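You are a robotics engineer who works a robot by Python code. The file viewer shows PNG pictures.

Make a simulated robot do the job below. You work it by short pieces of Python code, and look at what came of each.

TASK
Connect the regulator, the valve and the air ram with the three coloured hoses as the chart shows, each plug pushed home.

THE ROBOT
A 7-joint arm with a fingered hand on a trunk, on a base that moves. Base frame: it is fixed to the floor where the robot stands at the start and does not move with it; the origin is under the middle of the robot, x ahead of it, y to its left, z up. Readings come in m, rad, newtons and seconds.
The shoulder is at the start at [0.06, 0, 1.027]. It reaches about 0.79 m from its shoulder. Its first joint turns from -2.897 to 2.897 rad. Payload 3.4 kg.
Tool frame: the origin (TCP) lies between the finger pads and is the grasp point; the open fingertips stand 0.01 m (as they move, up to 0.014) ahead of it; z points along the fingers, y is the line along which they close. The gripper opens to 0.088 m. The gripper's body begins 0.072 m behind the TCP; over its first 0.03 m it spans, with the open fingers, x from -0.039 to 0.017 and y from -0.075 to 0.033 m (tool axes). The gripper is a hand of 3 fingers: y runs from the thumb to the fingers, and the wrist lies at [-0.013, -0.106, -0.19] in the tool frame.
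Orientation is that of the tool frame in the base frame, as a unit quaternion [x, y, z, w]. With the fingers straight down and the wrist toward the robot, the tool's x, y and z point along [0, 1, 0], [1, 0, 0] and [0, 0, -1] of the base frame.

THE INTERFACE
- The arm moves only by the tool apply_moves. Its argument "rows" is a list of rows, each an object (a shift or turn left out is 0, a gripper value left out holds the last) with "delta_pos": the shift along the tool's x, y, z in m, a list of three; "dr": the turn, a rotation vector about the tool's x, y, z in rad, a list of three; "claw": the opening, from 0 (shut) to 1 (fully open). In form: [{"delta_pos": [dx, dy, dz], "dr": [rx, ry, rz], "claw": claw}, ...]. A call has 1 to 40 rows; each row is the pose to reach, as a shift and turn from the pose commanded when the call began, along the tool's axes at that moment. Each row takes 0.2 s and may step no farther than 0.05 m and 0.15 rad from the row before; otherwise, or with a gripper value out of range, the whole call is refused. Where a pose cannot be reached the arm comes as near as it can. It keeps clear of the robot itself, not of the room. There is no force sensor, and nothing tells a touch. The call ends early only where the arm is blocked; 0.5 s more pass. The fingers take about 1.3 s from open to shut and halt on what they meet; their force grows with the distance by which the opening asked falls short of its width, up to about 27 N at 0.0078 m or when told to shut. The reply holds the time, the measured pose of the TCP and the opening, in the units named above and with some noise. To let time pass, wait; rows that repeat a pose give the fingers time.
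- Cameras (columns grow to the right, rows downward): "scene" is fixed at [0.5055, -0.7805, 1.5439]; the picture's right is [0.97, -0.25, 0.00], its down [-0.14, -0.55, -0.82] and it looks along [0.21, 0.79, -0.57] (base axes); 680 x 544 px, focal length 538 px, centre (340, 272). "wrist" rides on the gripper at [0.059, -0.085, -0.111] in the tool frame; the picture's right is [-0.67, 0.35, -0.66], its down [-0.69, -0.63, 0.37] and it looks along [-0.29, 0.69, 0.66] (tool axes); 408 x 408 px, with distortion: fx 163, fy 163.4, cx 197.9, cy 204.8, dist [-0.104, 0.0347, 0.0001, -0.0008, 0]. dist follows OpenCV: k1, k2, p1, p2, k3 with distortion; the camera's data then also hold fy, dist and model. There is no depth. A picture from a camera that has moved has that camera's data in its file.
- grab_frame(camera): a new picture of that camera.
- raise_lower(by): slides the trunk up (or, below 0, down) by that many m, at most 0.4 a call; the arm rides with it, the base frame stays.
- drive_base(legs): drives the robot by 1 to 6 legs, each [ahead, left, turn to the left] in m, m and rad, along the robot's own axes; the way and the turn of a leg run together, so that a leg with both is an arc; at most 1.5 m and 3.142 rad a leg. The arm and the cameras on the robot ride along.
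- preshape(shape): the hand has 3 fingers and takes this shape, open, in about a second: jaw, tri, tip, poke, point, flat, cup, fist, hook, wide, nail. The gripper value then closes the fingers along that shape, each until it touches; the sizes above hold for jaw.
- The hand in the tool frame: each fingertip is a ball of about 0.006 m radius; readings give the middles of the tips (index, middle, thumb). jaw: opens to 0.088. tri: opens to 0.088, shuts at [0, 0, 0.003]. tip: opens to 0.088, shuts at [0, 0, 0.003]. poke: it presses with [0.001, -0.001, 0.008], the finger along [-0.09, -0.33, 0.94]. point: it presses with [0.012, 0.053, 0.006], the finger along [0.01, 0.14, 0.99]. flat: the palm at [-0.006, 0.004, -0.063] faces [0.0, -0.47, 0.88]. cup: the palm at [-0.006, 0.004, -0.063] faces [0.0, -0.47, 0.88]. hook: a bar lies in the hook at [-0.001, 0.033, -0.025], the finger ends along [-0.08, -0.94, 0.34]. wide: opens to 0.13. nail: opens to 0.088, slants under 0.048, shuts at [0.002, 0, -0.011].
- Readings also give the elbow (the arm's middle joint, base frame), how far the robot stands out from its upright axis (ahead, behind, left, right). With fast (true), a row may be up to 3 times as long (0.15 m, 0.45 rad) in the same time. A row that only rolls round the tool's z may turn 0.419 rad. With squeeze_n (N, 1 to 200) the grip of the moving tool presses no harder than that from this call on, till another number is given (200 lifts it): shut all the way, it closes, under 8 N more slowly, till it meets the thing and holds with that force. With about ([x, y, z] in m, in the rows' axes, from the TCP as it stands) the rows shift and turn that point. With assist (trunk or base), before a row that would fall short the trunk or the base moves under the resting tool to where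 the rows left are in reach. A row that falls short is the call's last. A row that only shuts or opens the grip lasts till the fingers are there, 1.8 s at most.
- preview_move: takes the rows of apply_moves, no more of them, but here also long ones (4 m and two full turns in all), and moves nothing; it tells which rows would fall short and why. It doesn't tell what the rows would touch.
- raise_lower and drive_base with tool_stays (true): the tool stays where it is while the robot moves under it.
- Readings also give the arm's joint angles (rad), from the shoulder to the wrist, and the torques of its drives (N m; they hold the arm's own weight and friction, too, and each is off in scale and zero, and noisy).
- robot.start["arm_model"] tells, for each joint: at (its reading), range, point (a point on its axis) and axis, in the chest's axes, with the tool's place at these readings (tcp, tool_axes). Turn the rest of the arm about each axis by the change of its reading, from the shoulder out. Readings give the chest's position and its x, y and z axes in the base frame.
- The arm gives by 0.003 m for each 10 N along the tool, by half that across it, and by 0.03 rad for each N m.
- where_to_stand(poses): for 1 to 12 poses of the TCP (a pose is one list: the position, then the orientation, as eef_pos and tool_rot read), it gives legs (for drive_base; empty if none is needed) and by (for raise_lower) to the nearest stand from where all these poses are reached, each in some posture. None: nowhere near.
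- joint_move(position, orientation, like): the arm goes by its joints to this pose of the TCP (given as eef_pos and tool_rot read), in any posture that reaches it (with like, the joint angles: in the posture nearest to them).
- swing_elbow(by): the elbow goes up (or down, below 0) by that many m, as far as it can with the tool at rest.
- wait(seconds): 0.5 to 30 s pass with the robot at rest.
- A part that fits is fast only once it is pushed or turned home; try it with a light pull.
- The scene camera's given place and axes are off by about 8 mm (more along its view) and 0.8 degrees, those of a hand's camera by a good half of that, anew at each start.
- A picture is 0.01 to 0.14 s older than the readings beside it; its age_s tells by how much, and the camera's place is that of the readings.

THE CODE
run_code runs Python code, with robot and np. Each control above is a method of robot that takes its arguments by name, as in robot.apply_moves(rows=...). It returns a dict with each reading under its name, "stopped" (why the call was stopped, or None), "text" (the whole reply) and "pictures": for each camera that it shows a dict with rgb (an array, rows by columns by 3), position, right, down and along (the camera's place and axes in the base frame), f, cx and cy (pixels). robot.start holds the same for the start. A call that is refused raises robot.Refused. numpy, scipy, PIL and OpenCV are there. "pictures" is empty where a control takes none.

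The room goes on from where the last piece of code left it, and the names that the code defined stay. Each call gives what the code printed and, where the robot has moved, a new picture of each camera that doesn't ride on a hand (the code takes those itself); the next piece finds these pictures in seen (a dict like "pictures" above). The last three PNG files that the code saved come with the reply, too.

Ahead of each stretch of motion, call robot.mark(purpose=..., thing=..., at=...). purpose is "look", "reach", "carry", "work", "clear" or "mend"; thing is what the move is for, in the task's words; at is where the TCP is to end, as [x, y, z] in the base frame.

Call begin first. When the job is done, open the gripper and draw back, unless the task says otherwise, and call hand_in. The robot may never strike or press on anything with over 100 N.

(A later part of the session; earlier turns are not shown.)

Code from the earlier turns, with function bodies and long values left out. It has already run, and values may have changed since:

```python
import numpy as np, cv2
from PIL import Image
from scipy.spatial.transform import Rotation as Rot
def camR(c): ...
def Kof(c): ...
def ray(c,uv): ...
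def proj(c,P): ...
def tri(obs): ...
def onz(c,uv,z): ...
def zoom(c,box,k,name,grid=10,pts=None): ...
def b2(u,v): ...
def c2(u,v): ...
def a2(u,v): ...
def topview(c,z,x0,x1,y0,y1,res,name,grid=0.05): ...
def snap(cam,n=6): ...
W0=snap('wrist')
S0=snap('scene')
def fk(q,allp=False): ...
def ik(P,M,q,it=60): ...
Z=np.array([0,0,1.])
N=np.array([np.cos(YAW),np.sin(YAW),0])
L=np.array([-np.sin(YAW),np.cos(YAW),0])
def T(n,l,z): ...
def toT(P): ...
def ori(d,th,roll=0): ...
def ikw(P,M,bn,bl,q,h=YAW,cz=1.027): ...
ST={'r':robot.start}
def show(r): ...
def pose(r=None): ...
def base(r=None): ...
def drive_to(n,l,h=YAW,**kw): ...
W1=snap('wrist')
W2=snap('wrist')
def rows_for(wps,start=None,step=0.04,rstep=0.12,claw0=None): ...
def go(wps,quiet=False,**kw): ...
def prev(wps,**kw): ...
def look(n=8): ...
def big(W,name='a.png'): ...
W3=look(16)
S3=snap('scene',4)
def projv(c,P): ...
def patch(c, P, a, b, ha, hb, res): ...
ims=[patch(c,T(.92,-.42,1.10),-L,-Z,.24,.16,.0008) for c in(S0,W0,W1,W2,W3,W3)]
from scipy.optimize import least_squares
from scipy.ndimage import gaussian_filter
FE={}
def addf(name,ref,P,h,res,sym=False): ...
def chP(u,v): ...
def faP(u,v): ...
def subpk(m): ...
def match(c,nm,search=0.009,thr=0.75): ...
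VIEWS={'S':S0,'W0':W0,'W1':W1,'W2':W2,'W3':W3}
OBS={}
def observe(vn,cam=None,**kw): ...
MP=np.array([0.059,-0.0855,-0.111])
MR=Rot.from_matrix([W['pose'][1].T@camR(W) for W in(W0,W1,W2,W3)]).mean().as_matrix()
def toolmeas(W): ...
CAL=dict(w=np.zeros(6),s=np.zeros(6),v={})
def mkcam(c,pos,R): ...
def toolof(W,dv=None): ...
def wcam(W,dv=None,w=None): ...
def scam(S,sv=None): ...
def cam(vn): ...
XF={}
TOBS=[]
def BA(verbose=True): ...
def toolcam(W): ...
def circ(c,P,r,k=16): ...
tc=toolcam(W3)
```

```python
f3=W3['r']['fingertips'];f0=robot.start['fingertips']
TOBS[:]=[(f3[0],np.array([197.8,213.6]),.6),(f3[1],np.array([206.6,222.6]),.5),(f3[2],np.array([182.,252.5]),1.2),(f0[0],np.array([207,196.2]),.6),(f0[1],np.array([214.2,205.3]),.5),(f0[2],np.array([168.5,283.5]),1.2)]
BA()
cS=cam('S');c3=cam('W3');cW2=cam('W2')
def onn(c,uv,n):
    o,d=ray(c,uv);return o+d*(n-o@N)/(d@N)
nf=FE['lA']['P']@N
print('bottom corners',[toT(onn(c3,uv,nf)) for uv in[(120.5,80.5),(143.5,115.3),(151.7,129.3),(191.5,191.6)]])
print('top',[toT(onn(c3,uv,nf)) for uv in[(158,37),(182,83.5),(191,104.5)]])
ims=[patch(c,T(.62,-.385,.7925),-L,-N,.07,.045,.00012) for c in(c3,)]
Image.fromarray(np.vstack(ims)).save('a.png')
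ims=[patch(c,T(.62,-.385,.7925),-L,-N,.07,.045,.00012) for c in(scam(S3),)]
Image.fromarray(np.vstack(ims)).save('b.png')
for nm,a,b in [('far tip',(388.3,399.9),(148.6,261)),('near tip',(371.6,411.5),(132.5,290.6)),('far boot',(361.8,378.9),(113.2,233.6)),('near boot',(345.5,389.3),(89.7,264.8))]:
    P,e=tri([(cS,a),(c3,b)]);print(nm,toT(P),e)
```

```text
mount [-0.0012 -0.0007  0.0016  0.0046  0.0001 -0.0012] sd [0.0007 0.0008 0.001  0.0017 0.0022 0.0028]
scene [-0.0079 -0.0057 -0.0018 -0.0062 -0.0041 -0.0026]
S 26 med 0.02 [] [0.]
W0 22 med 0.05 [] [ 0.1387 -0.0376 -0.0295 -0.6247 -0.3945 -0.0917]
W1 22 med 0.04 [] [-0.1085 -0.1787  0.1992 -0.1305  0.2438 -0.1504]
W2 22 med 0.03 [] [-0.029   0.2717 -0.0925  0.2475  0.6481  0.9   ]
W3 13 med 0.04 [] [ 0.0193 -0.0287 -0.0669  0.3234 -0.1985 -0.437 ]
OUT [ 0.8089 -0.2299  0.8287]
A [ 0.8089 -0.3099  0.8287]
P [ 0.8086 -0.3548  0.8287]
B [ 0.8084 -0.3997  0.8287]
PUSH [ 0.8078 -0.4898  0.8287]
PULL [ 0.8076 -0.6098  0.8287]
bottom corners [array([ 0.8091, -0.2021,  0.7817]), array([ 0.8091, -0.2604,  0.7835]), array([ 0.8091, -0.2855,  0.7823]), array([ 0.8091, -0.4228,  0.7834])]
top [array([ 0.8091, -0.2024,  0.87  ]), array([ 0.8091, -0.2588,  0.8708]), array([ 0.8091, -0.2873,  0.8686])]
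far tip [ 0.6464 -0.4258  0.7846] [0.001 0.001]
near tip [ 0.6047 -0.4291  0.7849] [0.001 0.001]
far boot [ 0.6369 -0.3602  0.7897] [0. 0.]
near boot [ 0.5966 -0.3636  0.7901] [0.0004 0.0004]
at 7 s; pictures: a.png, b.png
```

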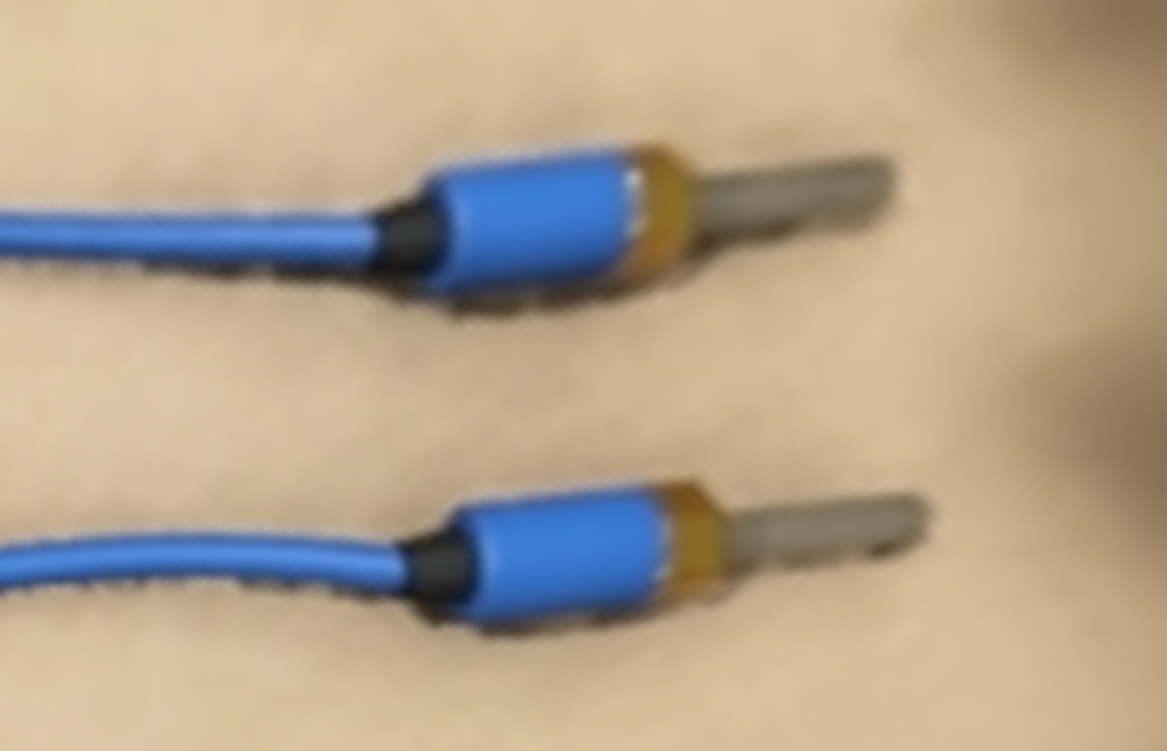

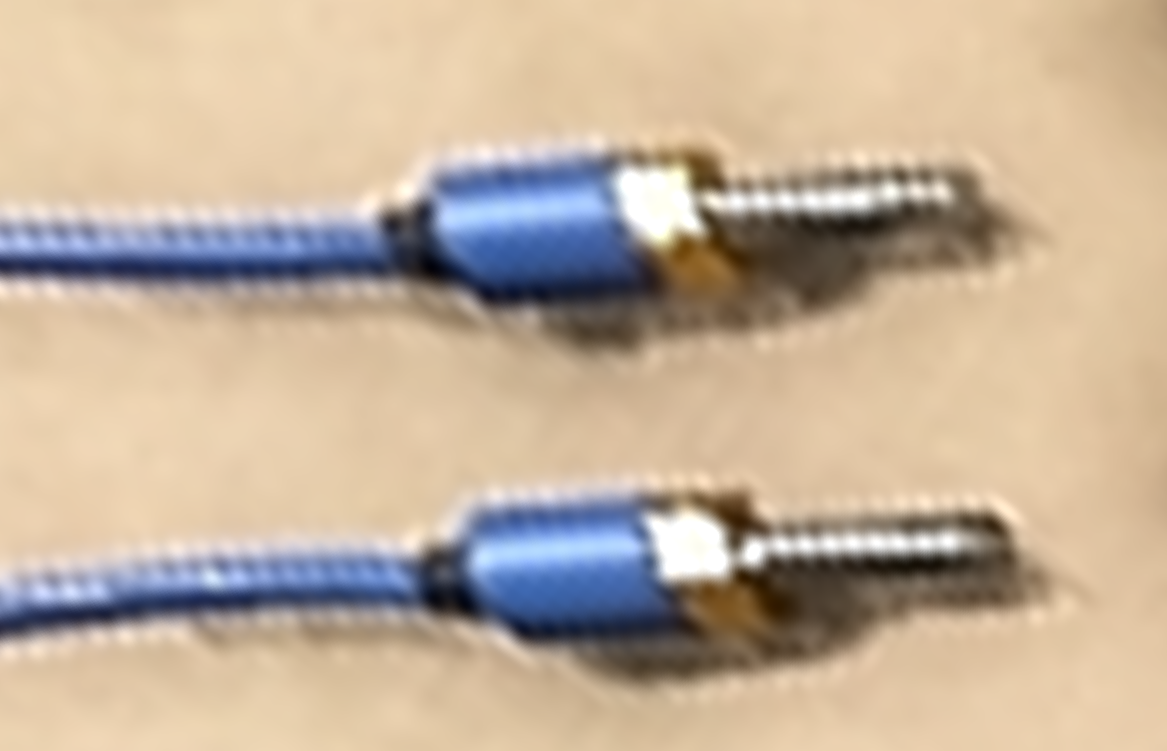

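```python
from scipy.ndimage import binary_dilation
import time
DIM=dict(pin=.028,hex=.008,sl=.022,boot=.007,rp=.003,rh=.0075,rs=.007,rb=.004)
def parts(D): return [(0,D['pin'],D['rp']),(-D['hex'],0,D['rh']),(-D['hex']-D['sl'],-D['hex'],D['rs']),(-D['hex']-D['sl']-D['boot'],-D['hex']-D['sl'],D['rb'])]
def raysof(c,U,V):
    x=(U-c['cx'])/c['f'];y=(V-c['cy'])/c.get('fy',c['f'])
    if 'dist' in c:
        k1,k2,p1,p2,k3=c['dist'];xd,yd=x,y
        for _ in range(15):
            r2=x*x+y*y;g=1+k1*r2+k2*r2*r2
            x,y=(xd-2*p1*x*y-p2*(r2+2*x*x))/g,(yd-p1*(r2+2*y*y)-2*p2*x*y)/g
    d=np.stack([x,y,np.ones_like(x)],-1)@c['R'].T
    return d/np.linalg.norm(d,axis=-1,keepdims=True)
def cast(o,dirs,C,d,D):
    oc=o-C;os_=oc@d;ds=dirs@d;op=oc-os_*d;dp=dirs-ds[...,None]*d
    a=(dp*dp).sum(-1);b=dp@op;T_=np.full(a.shape,9.);lab=np.full(a.shape,-1);th=np.zeros(a.shape);ss=np.zeros(a.shape)
    e1=np.cross(d,op);e1/=np.linalg.norm(e1)
    for i,(s0,s1,r) in enumerate(parts(D)):
        disc=b*b-a*(op@op-r*r);ok=disc>0;t=(-b-np.sqrt(np.maximum(disc,0)))/a;s_=os_+t*ds
        h=ok&(s_>s0)&(s_<s1)&(t<T_);T_[h]=t[h];lab[h]=i;th[h]=((op+t[...,None]*dp)@e1)[h]/r;ss[h]=((s_-s0)/(s1-s0))[h]*2-1
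        sc=s1 if os_>s1 else s0 if os_<s0 else None
        if sc is not None:
            t=(sc-os_)/ds;q=op+t[...,None]*dp;h=((q*q).sum(-1)<r*r)&(t<T_)&(t>0);T_[h]=t[h];lab[h]=i+4;th[h]=0;ss[h]=0
    return lab,th,ss
class PV:
    def __init__(s,c,C,d,excl=None,sig=0.6,marg=3,ss=4,rbf=4.5,w=1.):
        s.c=c;s.ss=ss;s.sig=sig;s.w=w
        e=projv(c,np.array([C+d*(DIM['pin']+.002),C-d*.04]));m=int(.008*c['f']/np.linalg.norm(C-c['position'])*1.4+marg+3)
        x0,y0=np.floor(e.min(0)-m).astype(int);x1,y1=np.ceil(e.max(0)+m).astype(int)
        H,Wd=c['rgb'].shape[:2];x0=max(x0,0);y0=max(y0,0);x1=min(x1,Wd);y1=min(y1,H);s.box=(x0,y0,x1,y1)
        U,V=np.meshgrid(x0-.5+(np.arange((x1-x0)*ss)+.5)/ss,y0-.5+(np.arange((y1-y0)*ss)+.5)/ss)
        s.dirs=raysof(c,U,V);lab,_,_=cast(c['position'],s.dirs,C,d,DIM)
        s.mask=binary_dilation(s.dn((lab>=0)*1.,0)>0.05,iterations=marg)
        Ug,Vg=np.meshgrid(np.arange(x0,x1),np.arange(y0,y1))
        if excl is not None: s.mask&=~excl[y0:y1,x0:x1]
        s.I=c['rgb'][y0:y1,x0:x1].astype(float)[s.mask]
        gs=[(u,v) for u in np.arange(x0,x1,rbf) for v in np.arange(y0,y1,rbf)]
        B=np.stack([np.exp(-((Ug-u)**2+(Vg-v)**2)/(2*(rbf*.8)**2))[s.mask] for u,v in gs],1);s.B=B[:,B.max(0)>.5];s.wt=np.ones(len(s.I))
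    def dn(s,a,sig):
        a=a.astype('f4')
        if sig: a=cv2.GaussianBlur(a,(0,0),sig*s.ss)
        return cv2.resize(a,(a.shape[1]//s.ss,a.shape[0]//s.ss),interpolation=cv2.INTER_AREA)
    def res(s,C,d,D,full=False):
        lab,th,sv=cast(s.c['position'],s.dirs,C,d,D);cols=[]
        for i in range(4):
            m=(lab==i)*1.
            for f in (m,m*th,m*(2*th*th-1),m*(4*th**3-3*th),(lab==i+4)*1.): cols.append(s.dn(f,s.sig)[s.mask])
        bg=s.dn((lab<0)*1.,s.sig)[s.mask]
        A=np.c_[np.array(cols).T,bg,s.B*bg[:,None]];Aw=A*s.wt[:,None]
        reg=np.r_[np.tile([1e-4,.02,.02,.05,1e-3],4),1e-4,np.full(s.B.shape[1],.03)]
        co=np.linalg.solve(Aw.T@Aw+np.diag(reg),Aw.T@(s.I*s.wt[:,None]));E=A@co-s.I
        if full:return E
        return (E*s.wt[:,None]).ravel()*s.w/8
def fitplug(mk,C,d,fitdim=(),prior=None,it=3,verbose=True):
    # mk(C,d)-> list of PV
    D=dict(DIM)
    for outer in range(it):
        pv=mk(C,d);e1=np.cross(d,[.1,.1,1]);e1/=np.linalg.norm(e1);e2=np.cross(d,e1)
        def un(x):
            dd=d+(e1*x[3]+e2*x[4])/.03;DD=dict(D)
            for k,v in zip(fitdim,x[5:]):DD[k]+=v
            return C+x[:3],dd/np.linalg.norm(dd),DD
        def f(x):
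            c_,d_,D_=un(x);o=[p.res(c_,d_,D_) for p in pv]
            if prior:o.append(prior(c_,d_))
            return np.concatenate(o)
        x=np.zeros(5+len(fitdim))
        for k in range(4):
            if outer or k>1:
                for p in pv:
                    E=np.linalg.norm(p.res(*un(x),full=True),axis=1);p.wt=1/np.sqrt(1+(E/30)**2)
            r0=f(x);h=1.5e-4;J=np.array([(f(x+h*e)-f(x-h*e))/(2*h) for e in np.eye(len(x))]).T
            dx=-np.linalg.solve(J.T@J+np.eye(len(x))*2e5,J.T@r0)
            best=min([0,.5,1,2],key=lambda a:(f(x+a*dx)**2).sum());x=x+best*dx
            if np.abs(best*dx).max()<2e-5:break
        C,d,D=un(x)
    if verbose:print('rms',[round(np.sqrt((p.res(C,d,D,True)**2).mean()),1) for p in pv],'sd mm',np.sqrt(np.diag(np.linalg.inv(J.T@J+np.eye(len(x))*1e3)))*1000,{k:round(D[k],5) for k in fitdim})
    return C,d,D
def overlay(c,C,d,k=10,D=None,extra=(),m=12):
    D=D or DIM
    e=projv(c,np.array([C+d*D['pin'],C-d*.037]));x0,y0=np.floor(e.min(0)-m).astype(int);x1,y1=np.ceil(e.max(0)+m).astype(int)
    im=np.array(Image.fromarray(c['rgb']).crop((x0,y0,x1,y1)).resize(((x1-x0)*k,(y1-y0)*k),Image.BICUBIC));raw=im.copy()
    U,V=np.meshgrid(x0-.5+(np.arange((x1-x0)*k)+.5)/k,y0-.5+(np.arange((y1-y0)*k)+.5)/k)
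    lab,_,_=cast(c['position'],raysof(c,U,V),C,d,D)
    ed=(lab!=np.roll(lab,1,0))|(lab!=np.roll(lab,1,1));im[ed]=(0,255,0)
    for P in extra:
        u,v=projv(c,P);cv2.drawMarker(im,(int((u-x0+.5)*k),int((v-y0+.5)*k)),(255,0,255),cv2.MARKER_CROSS,10,1)
    return np.hstack([raw,im])
def stack(ims,name):
    w=max(i.shape[1] for i in ims);Image.fromarray(np.vstack([np.pad(i,((0,4),(0,w-i.shape[1]),(0,0))) for i in ims])).save(name)
def unit(v): v=np.array(v,float);return v/np.linalg.norm(v)
t0=time.time();cS3=scam(S3);ims=[];PL={}
for nm,tip,bt in[('far',T(.6464,-.4258,.79),T(.6369,-.3602,.7905)),('near',T(.6047,-.4291,.79),T(.5966,-.3636,.7905))]:
    d=unit(tip-bt);C=bt+d*.037
    C,d,D=fitplug(lambda C,d:[PV(c3,C,d),PV(cW2,C,d),PV(cS3,C,d,sig=.4,w=.4)],C,d,fitdim=('pin','hex','sl','boot','rp','rh','rs','rb'))
    print(nm,toT(C),toT(d),time.time()-t0);PL[nm]=(C,d)
    ims+=[overlay(c3,C,d,8,D,m=8),overlay(cS3,C,d,10,D,m=6)]
stack(ims[:2],'a.png');stack(ims[2:],'b.png')
```

```text
rms [np.float64(7.5), np.float64(8.0), np.float64(26.9)] sd mm [0.0403 0.049  0.0688 0.0463 0.0665 0.1613 0.0703 0.0652 0.0833 0.0756 0.0597 0.0454 0.0562] {'pin': np.float64(0.02623), 'hex': np.float64(0.00746), 'sl': np.float64(0.02178), 'boot': np.float64(0.008), 'rp': np.float64(0.00242), 'rh': np.float64(0.00653), 'rs': np.float64(0.0065), 'rb': np.float64(0.00352)}
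far [ 0.6421 -0.3974  0.7885] [ 0.1153 -0.9933  0.0102] 29.541592836380005
rms [np.float64(7.6), np.float64(8.4), np.float64(29.1)] sd mm [0.0395 0.0482 0.06   0.037  0.0559 0.149  0.0612 0.0564 0.0667 0.0671 0.0503 0.0412 0.0433] {'pin': np.float64(0.02711), 'hex': np.float64(0.00696), 'sl': np.float64(0.02207), 'boot': np.float64(0.00815), 'rp': np.float64(0.0026), 'rh': np.float64(0.00648), 'rs': np.float64(0.0063), 'rb': np.float64(0.00352)}
near [ 0.6013 -0.4006  0.7884] [ 0.1034 -0.9946  0.004 ] 63.09636068344116
at 7 s; pictures: a.png, b.png
```

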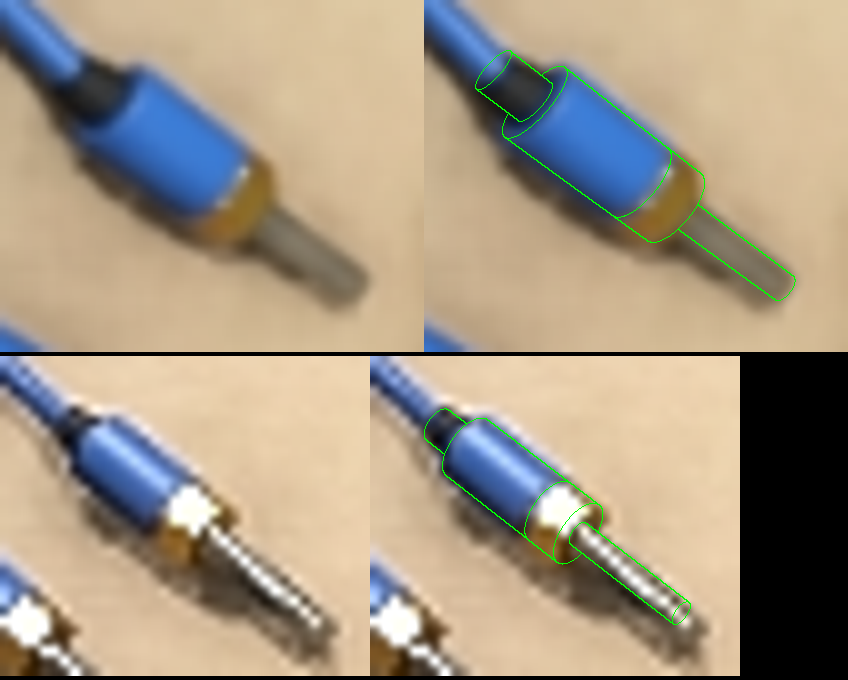

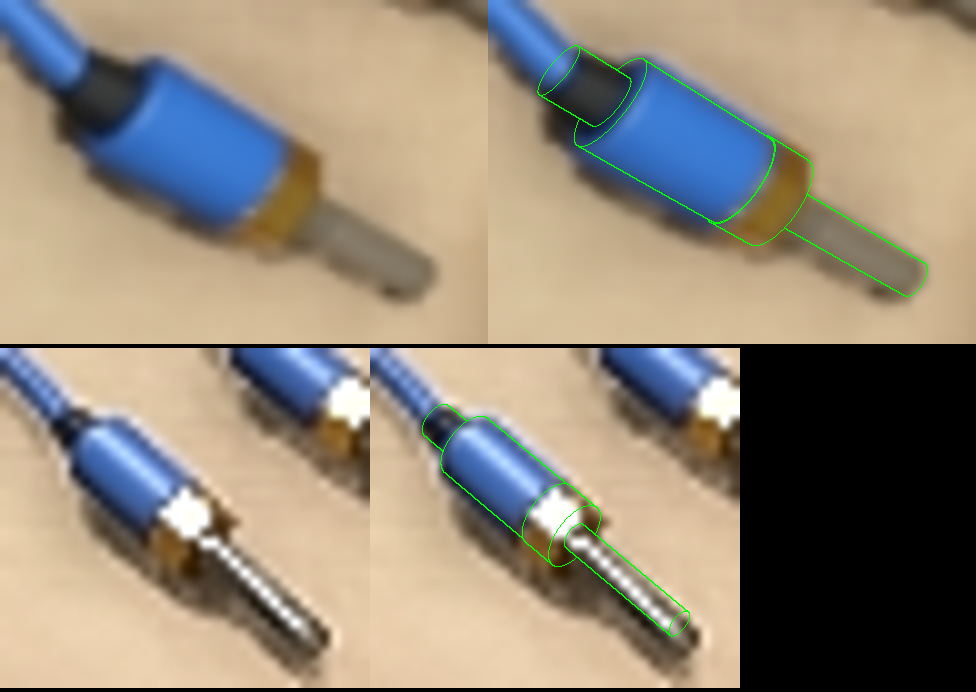

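```python
DIM.update(pin=.028,hex=.0075,sl=.022,boot=.007,rp=.0027,rh=.007,rs=.0066,rb=.0036)
TH=10;SG=-0.020;ZT=0.783
def grasp_pose(C,d,th=None,sg=None):
    dh=unit([d[0],d[1],0]);M=ori(dh,th or TH)
    P=C+dh*(sg or SG)-M@np.array([0,-0.0003,0.003])
    P[2]=ZT+0.006-(M@np.array([0.0054,0,0.0038]))[2]
    return P,M
# resync the commanded pose with the best estimate of the real one
ST['cmd']=toolof(W3,CAL['v']['W3'])
G=grasp_pose(*PL['far']);print(toT(G[0]))
robot.mark(purpose='reach',thing='blue hose plug',at=list(G[0]))
go([(G[0]+Z*0.022,G[1],0.29)],step=0.03)
W4=look(12);VIEWS['W4']=W4;observe('W4',cam('W4'),search=0.004);BA(2)
big(W4);print(W4['r']['fingertips'])
stack([overlay(cam('W4'),*PL['far'],8),overlay(cam('W4'),*PL['near'],6)],'b.png')
```

```text
[ 0.64   -0.377   0.7937]
t 8.3 stop None TCP(T) [ 0.6403 -0.3785  0.8152] gap 0.0261 q [ 0.19 -0.    0.02  2.23  0.12  0.25 -0.45] base [0.2848, -0.2368, 0.372]
  err(T) mm [ 0.2732 -1.522  -0.48  ] rot [-0.0034 -0.0001  0.0023] rows 3
W4 7 ['rl', 'OUT', 'A', 'P', 'lOUT', 'lA', 'lP']
mount [-0.0012 -0.0006  0.0019  0.0045 -0.0014 -0.0016] sd [0.0007 0.0008 0.001  0.0015 0.0018 0.0028]
scene [-0.0078 -0.0057 -0.0011 -0.0076 -0.0047 -0.0023]
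W2 22 med 0.03 [] [ 0.0058  0.1777 -0.1125  0.1054  0.7111  0.5748]
W3 13 med 0.04 [] [ 0.1063 -0.277  -0.2128  0.0143  0.0644 -1.0779]
W4 7 med 0.04 [] [-0.1076  0.3419  0.1427  0.3546 -0.2995  0.9825]
OUT [ 0.8091 -0.2305  0.828 ]
A [ 0.8093 -0.3104  0.8281]
P [ 0.809  -0.3555  0.8281]
B [ 0.8089 -0.4004  0.8281]
PUSH [ 0.8085 -0.4904  0.8281]
PULL [ 0.8084 -0.6103  0.8281]
[[0.0049, 0.0185, 0.0039], [-0.0098, 0.0187, 0.0032], [-0.0006, -0.0201, 0.0021]]
at 8 s; pictures: scene, a.png, b.png
```

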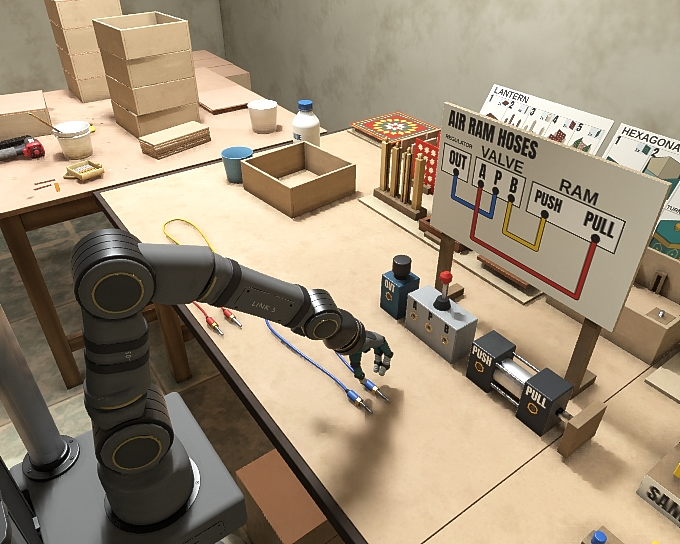

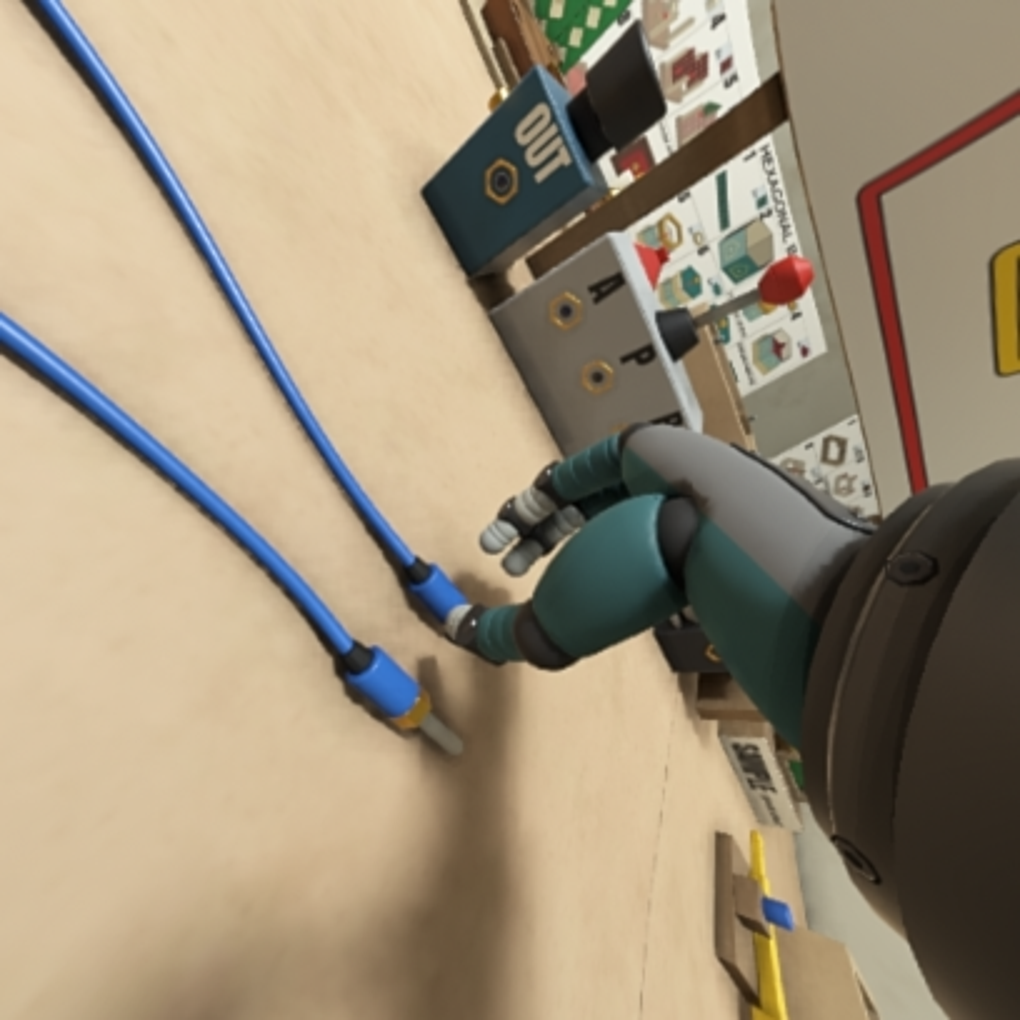

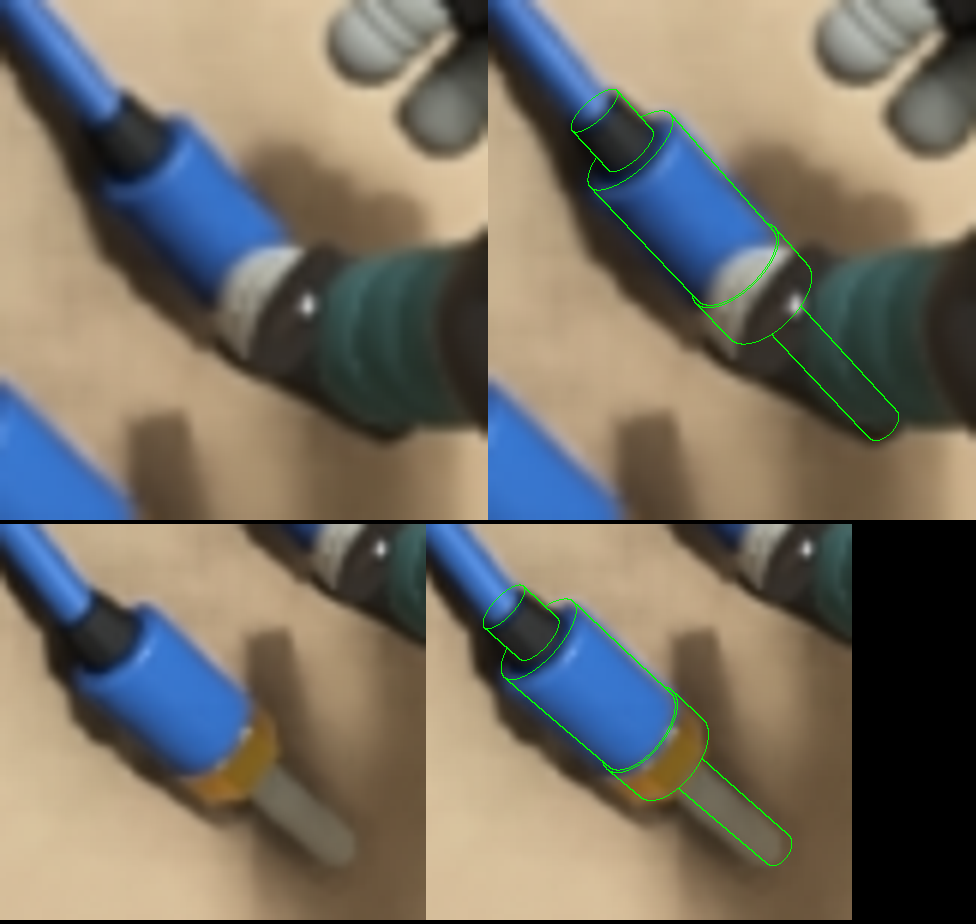

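```python
ZT=0.7823
G=grasp_pose(*PL['far']);G=(G[0]+T(0,0.0005,0),G[1])
go([(G[0],G[1],0.29,0.012)])
go([(G[0],G[1],0.0)])
W5=look(12);VIEWS['W5']=W5;observe('W5',cam('W5'),search=0.004);BA(2)
print(W5['r']['fingertips'])
S5=snap('scene',4)
big(W5)
stack([overlay(cam('W5'),*PL['far'],8),overlay(scam(S5),*PL['far'],10)],'b.png')
```

```text
t 9.1 stop None TCP(T) [ 0.6394 -0.3781  0.7943] gap 0.0261 q [ 0.2   0.04  0.03  2.26  0.18  0.18 -0.5 ] base [0.2848, -0.2368, 0.372]
  err(T) mm [-0.5665 -1.698   1.32  ] rot [-0.0033 -0.0002  0.0006] rows 2
t 10.8 stop None TCP(T) [ 0.6393 -0.3786  0.7948] gap 0.0072 q [ 0.2   0.04  0.03  2.26  0.17  0.18 -0.5 ] base [0.2848, -0.2368, 0.372]
  err(T) mm [-0.7465 -2.1645  1.82  ] rot [-0.0033 -0.0002  0.0006] rows 1
W5 8 ['rl', 'OUT', 'A', 'P', 'lOUT', 'lA', 'lP', 'lB']
mount [-0.0013 -0.0005  0.0018  0.0048 -0.0009 -0.0014] sd [0.0007 0.0008 0.001  0.0014 0.0015 0.0027]
scene [-0.0077 -0.0051 -0.0013 -0.0074 -0.0041 -0.0026]
W3 13 med 0.03 [] [-0.0053 -0.2764 -0.0769  0.0727 -0.197  -0.835 ]
W4 7 med 0.04 [] [-0.1846  0.395   0.3243  0.5306 -0.6629  1.2838]
W5 8 med 0.03 [] [ 0.1889 -0.0143 -0.3278 -0.0875  0.9465 -0.4663]
OUT [ 0.8089 -0.2305  0.8283]
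A [ 0.809  -0.3104  0.8284]
P [ 0.8087 -0.3553  0.8284]
B [ 0.8086 -0.4002  0.8284]
PUSH [ 0.8081 -0.4902  0.8284]
PULL [ 0.8079 -0.6101  0.8284]
[[0.0065, 0.0091, 0.0031], [-0.0097, 0.0095, 0.0027], [0.0001, -0.0099, 0.0022]]
at 11 s; pictures: scene, a.png, b.png
```

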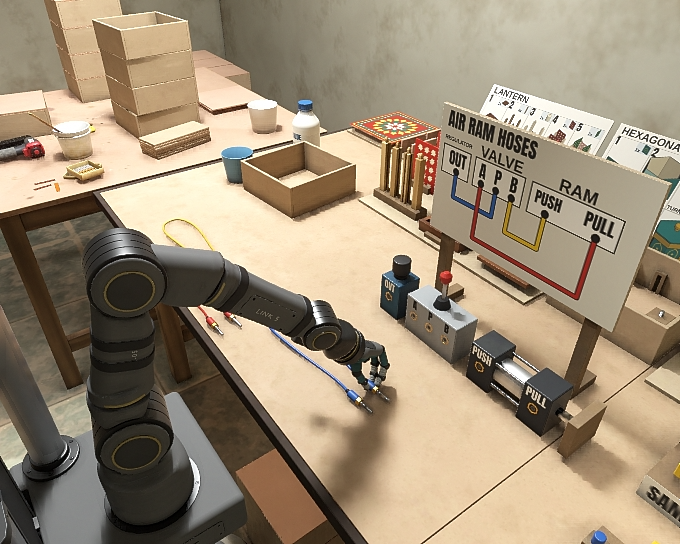

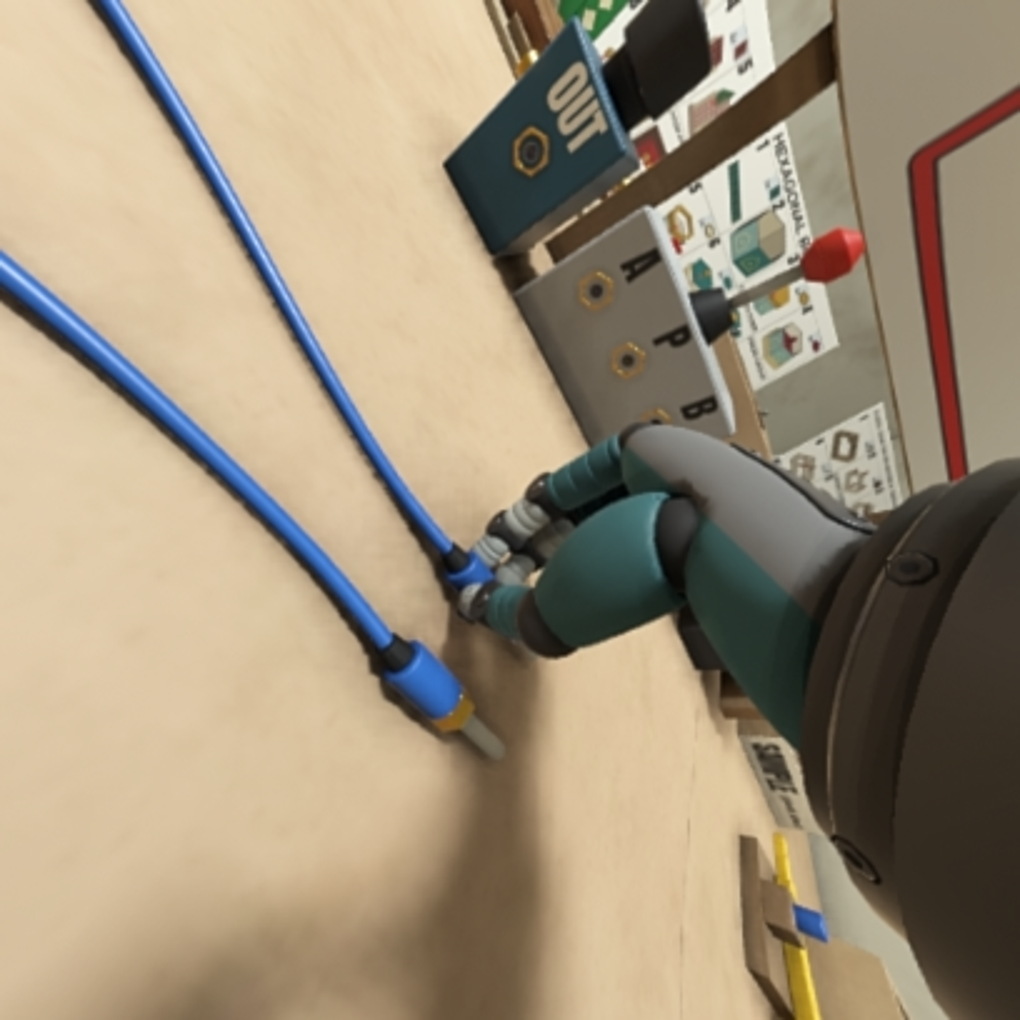

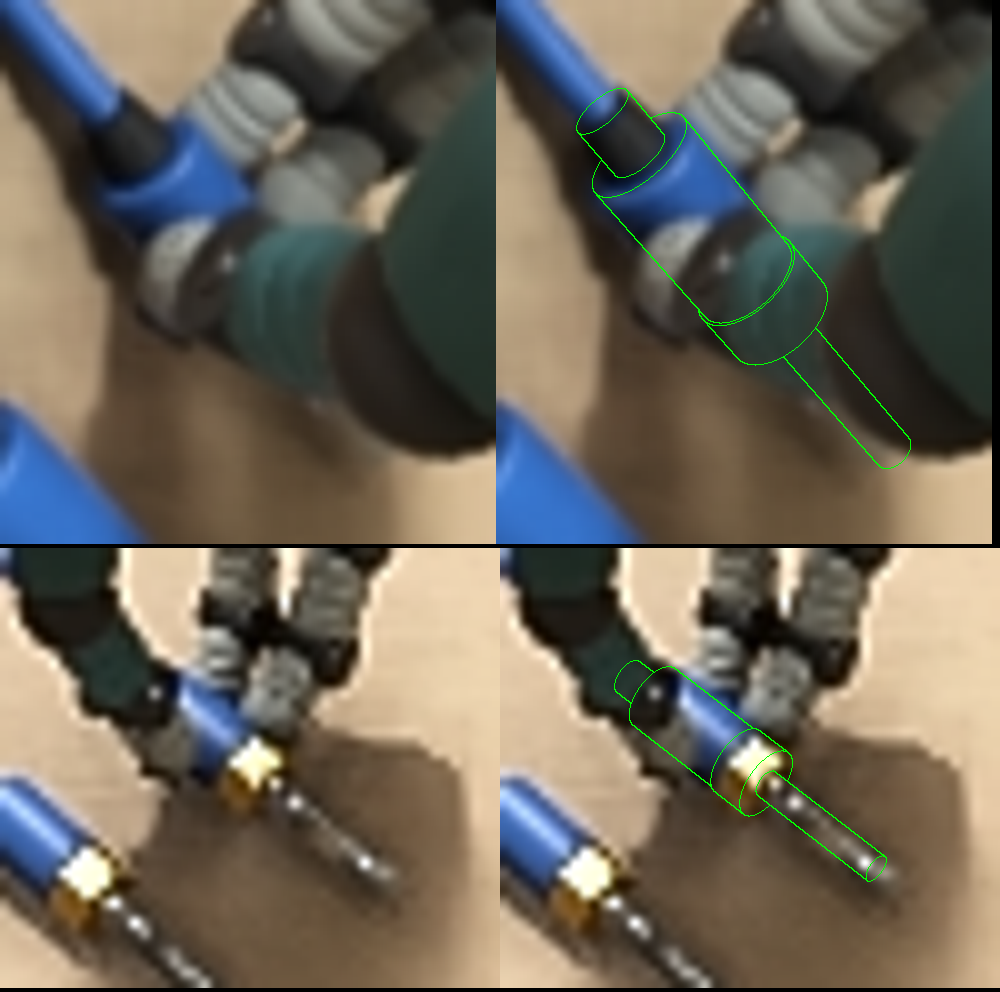

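```python
robot.mark(purpose='carry',thing='blue hose plug to regulator OUT',at=list(T(.79,-.2305,.832)))
P,M=ST['cmd']
go([(P+Z*0.015,M,0,0.015),(P+T(0.005,0.01,0.05),M,0)])
W6=look(16);VIEWS['W6']=W6;observe('W6',cam('W6'),search=0.004);BA(2)
print(W6['r']['fingertips'])
S6=snap('scene',6)
def intool(vn,C,d): P,M=toolof(VIEWS[vn],CAL['v'].get(vn));return M.T@(C-P),M.T@d
def inworld(vn,C,d): P,M=toolof(VIEWS[vn],CAL['v'].get(vn));return P+M@C,M@d
H=intool('W5',*PL['far']);print(H)
big(W6)
stack([overlay(cam('W6'),*inworld('W6',*H),9),overlay(scam(S6),*inworld('W6',*H),11)],'b.png')
```

```text
t 12.2 stop None TCP(T) [ 0.6457 -0.3688  0.844 ] gap 0.0078 q [ 0.17 -0.05  0.04  2.18  0.04  0.35 -0.34] base [0.2848, -0.2368, 0.372]
  err(T) mm [ 0.7259 -2.3356  1.02  ] rot [-0.0033 -0.0002  0.0006] rows 3
W6 10 ['yl', 'yr', 'rl', 'OUT', 'A', 'P', 'lOUT', 'lA', 'lP', 'PULL']
mount [-0.0013 -0.0004  0.0018  0.005  -0.0001 -0.0007] sd [0.0007 0.0008 0.001  0.0014 0.0012 0.0026]
scene [-0.0082 -0.0053 -0.0017 -0.0067 -0.0038 -0.0036]
W4 7 med 0.04 [] [-0.1749  0.3971  0.3681  0.4787 -0.7924  1.2997]
W5 8 med 0.03 [] [ 0.1956 -0.0014 -0.2776 -0.1339  0.8215 -0.4347]
W6 10 med 0.03 [] [-0.0405  0.2144 -0.0767  0.4723  0.4486  0.5746]
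OUT [ 0.8089 -0.2306  0.8285]
A [ 0.8089 -0.3105  0.8285]
P [ 0.8086 -0.3554  0.8286]
B [ 0.8083 -0.4003  0.8286]
PUSH [ 0.8077 -0.4904  0.8286]
PULL [ 0.8072 -0.6103  0.8286]
[[0.0019, 0.0043, 0.0009], [-0.0095, 0.0024, -0.0001], [-0.0001, -0.002, -0.0006]]
(array([-0.0174,  0.0005,  0.0096]), array([-0.986 , -0.0009,  0.1668]))
at 13 s; pictures: scene, a.png, b.png
```

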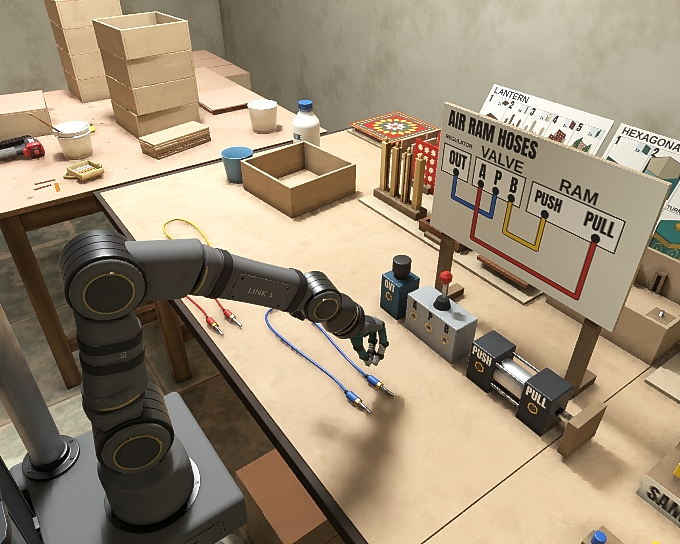

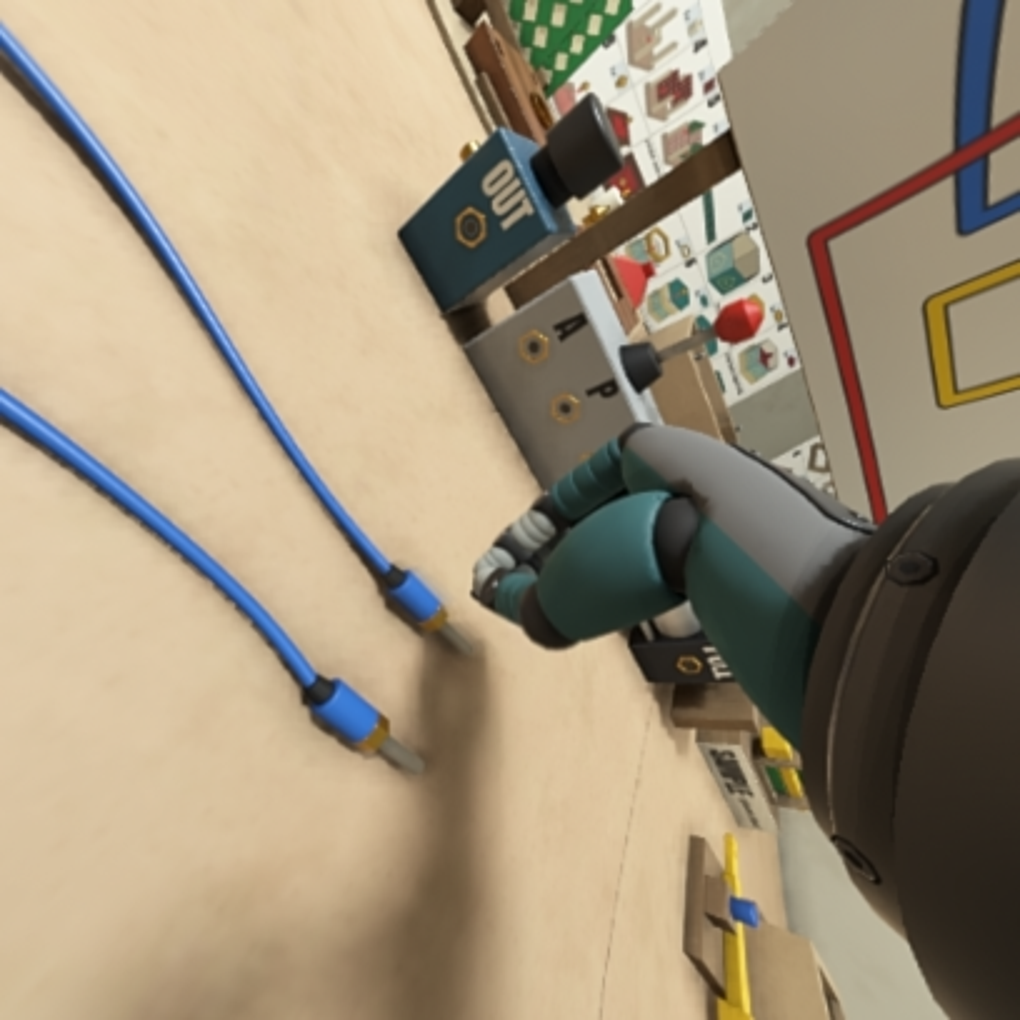

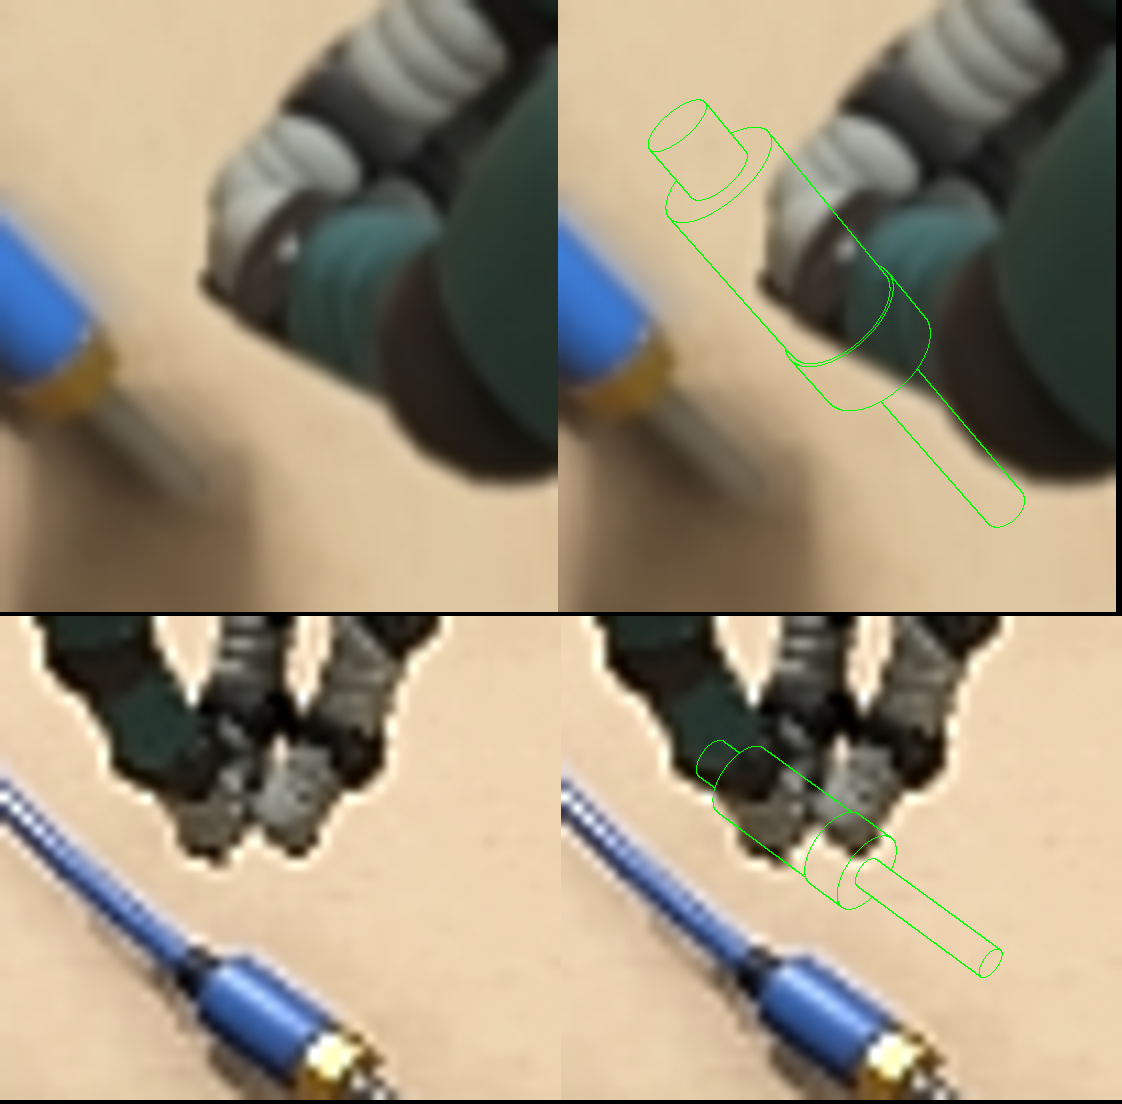

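```python
for vn in('W3','W4','W5','W6'): print(vn,toT(toolof(VIEWS[vn],CAL['v'][vn])[0]),VIEWS[vn]['r']['joint torques'])
print('cmd',toT(ST['cmd'][0]))
c6=cam('W6');cS6=scam(S6);c4=cam('W4');c5=cam('W5');c3=cam('W3')
t0=time.time()
C,d,D=fitplug(lambda C,d:[PV(c3,C,d,ss=3),PV(c4,C,d,ss=3),PV(c5,C,d,ss=3),PV(cS6,C,d,sig=.4,w=.4,ss=3)],*PL['near'],fitdim=('pin','hex','sl','rp','rs'),it=1)
print(toT(C),toT(d),time.time()-t0);PL['near']=(C,d);ims=[overlay(c5,C,d,7,D,m=8)]
def init2(c,tip,boot,z=0.7888):
    a=onz(c,tip,z);b=onz(c,boot,z);d=unit(a-b);return b+d*(DIM['hex']+DIM['sl']+DIM['boot']),d
C,d=init2(c6,c2(468,651),c2(390,571))
C,d,D=fitplug(lambda C,d:[PV(c6,C,d,ss=3),PV(cS6,C,d,sig=.4,w=.4,ss=3)],C,d,it=2)
print(toT(C),toT(d),time.time()-t0);PL['far']=(C,d);ims+=[overlay(c6,C,d,8,m=8),overlay(cS6,C,d,10,m=6)]
stack(ims,'a.png')
```

```text
W3 [ 0.6513 -0.3839  0.8893] [0.27, -4.7, -0.11, -4.96, 0.03, -0.32, 0.0]
W4 [ 0.6404 -0.378   0.816 ] [0.07, -5.04, 0.12, -4.17, 0.13, -0.44, 0.0]
W5 [ 0.6394 -0.3787  0.7949] [-0.38, -5.03, 0.27, -3.55, 0.0, -0.23, 0.06]
W6 [ 0.6451 -0.3686  0.8435] [0.08, -5.25, -0.01, -4.7, 0.14, -0.37, -0.01]
cmd [ 0.645  -0.3665  0.843 ]
rms [np.float64(8.2), np.float64(8.0), np.float64(8.7), np.float64(31.3)] sd mm [0.0224 0.028  0.0349 0.0248 0.0394 0.1315 0.0441 0.0319 0.0447 0.0242] {'pin': np.float64(0.02768), 'hex': np.float64(0.00676), 'sl': np.float64(0.02215), 'rp': np.float64(0.00233), 'rs': np.float64(0.00556)}
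[ 0.6013 -0.4009  0.7879] [ 0.1057 -0.9943 -0.0166] 20.089289903640747
rms [np.float64(5.8), np.float64(25.3)] sd mm [0.0638 0.0383 0.0688 0.0556 0.0665] {}
[ 0.6557 -0.3935  0.7873] [ 0.1431 -0.9897 -0.0074] 24.681355237960815
at 13 s; pictures: a.png
```

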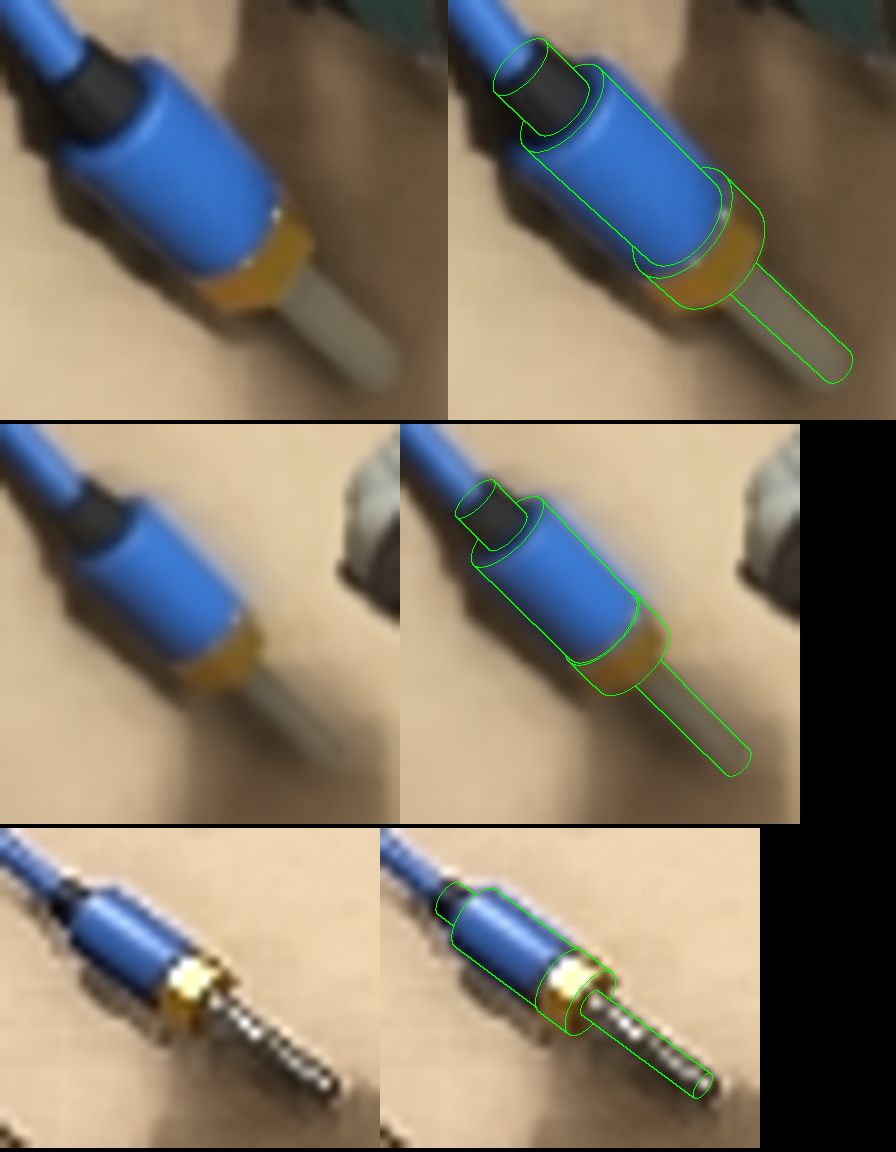

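```python
def resync(vn): ST['cmd']=toolof(VIEWS[vn],CAL['v'].get(vn))
resync('W6')
DIM.update(pin=.029,hex=.0075,sl=.0225,boot=.007,rp=.003,rh=.0073,rs=.007,rb=.004)
TH=7;SG=-0.0195
def grasp_pose(C,d,th=None,sg=None,z=0.7905):
    dh=unit([d[0],d[1],0]);M=ori(dh,th or TH)
    P=C+dh*(sg or SG)-M@np.array([0,-0.0003,0.003]);P[2]=z
    return P,M
G=grasp_pose(*PL['far'])
robot.mark(purpose='mend',thing='blue hose plug',at=list(G[0]))
go([(G[0]+Z*0.035,G[1],0.3),(G[0]+Z*0.02,G[1],0.3),(G[0]+Z*0.007,G[1],0.3),(G[0],G[1],0.3)])
print(ST['r']['fingertips'],ST['r']['joint torques'])
W7=look(8);VIEWS['W7']=W7;observe('W7',cam('W7'),search=0.004);BA(0)
print(toT(toolof(W7,CAL['v']['W7'])[0]),toT(G[0]))
S7=snap('scene',4)
stack([overlay(cam('W7'),*PL['far'],8),overlay(scam(S7),*PL['far'],10)],'b.png')
```

```text
t 14.2 stop None TCP(T) [ 0.6531 -0.3725  0.7905] gap 0.0259 q [ 0.21  0.11  0.03  2.19  0.45  0.22 -0.77] base [0.2848, -0.2368, 0.372]
  err(T) mm [-0.1038  1.3096  0.    ] rot [ 0.0012  0.0038 -0.0022] rows 4
[[0.0048, 0.0188, 0.003], [-0.0101, 0.0191, 0.0029], [-0.0001, -0.02, 0.002]] [0.42, -5.61, 0.31, -3.68, 0.15, -0.34, -0.03]
W7 7 ['OUT', 'A', 'P', 'lOUT', 'lA', 'lP', 'lB']
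[ 0.6539 -0.373   0.7906] [ 0.6532 -0.3738  0.7905]
at 14 s; pictures: scene, b.png
```

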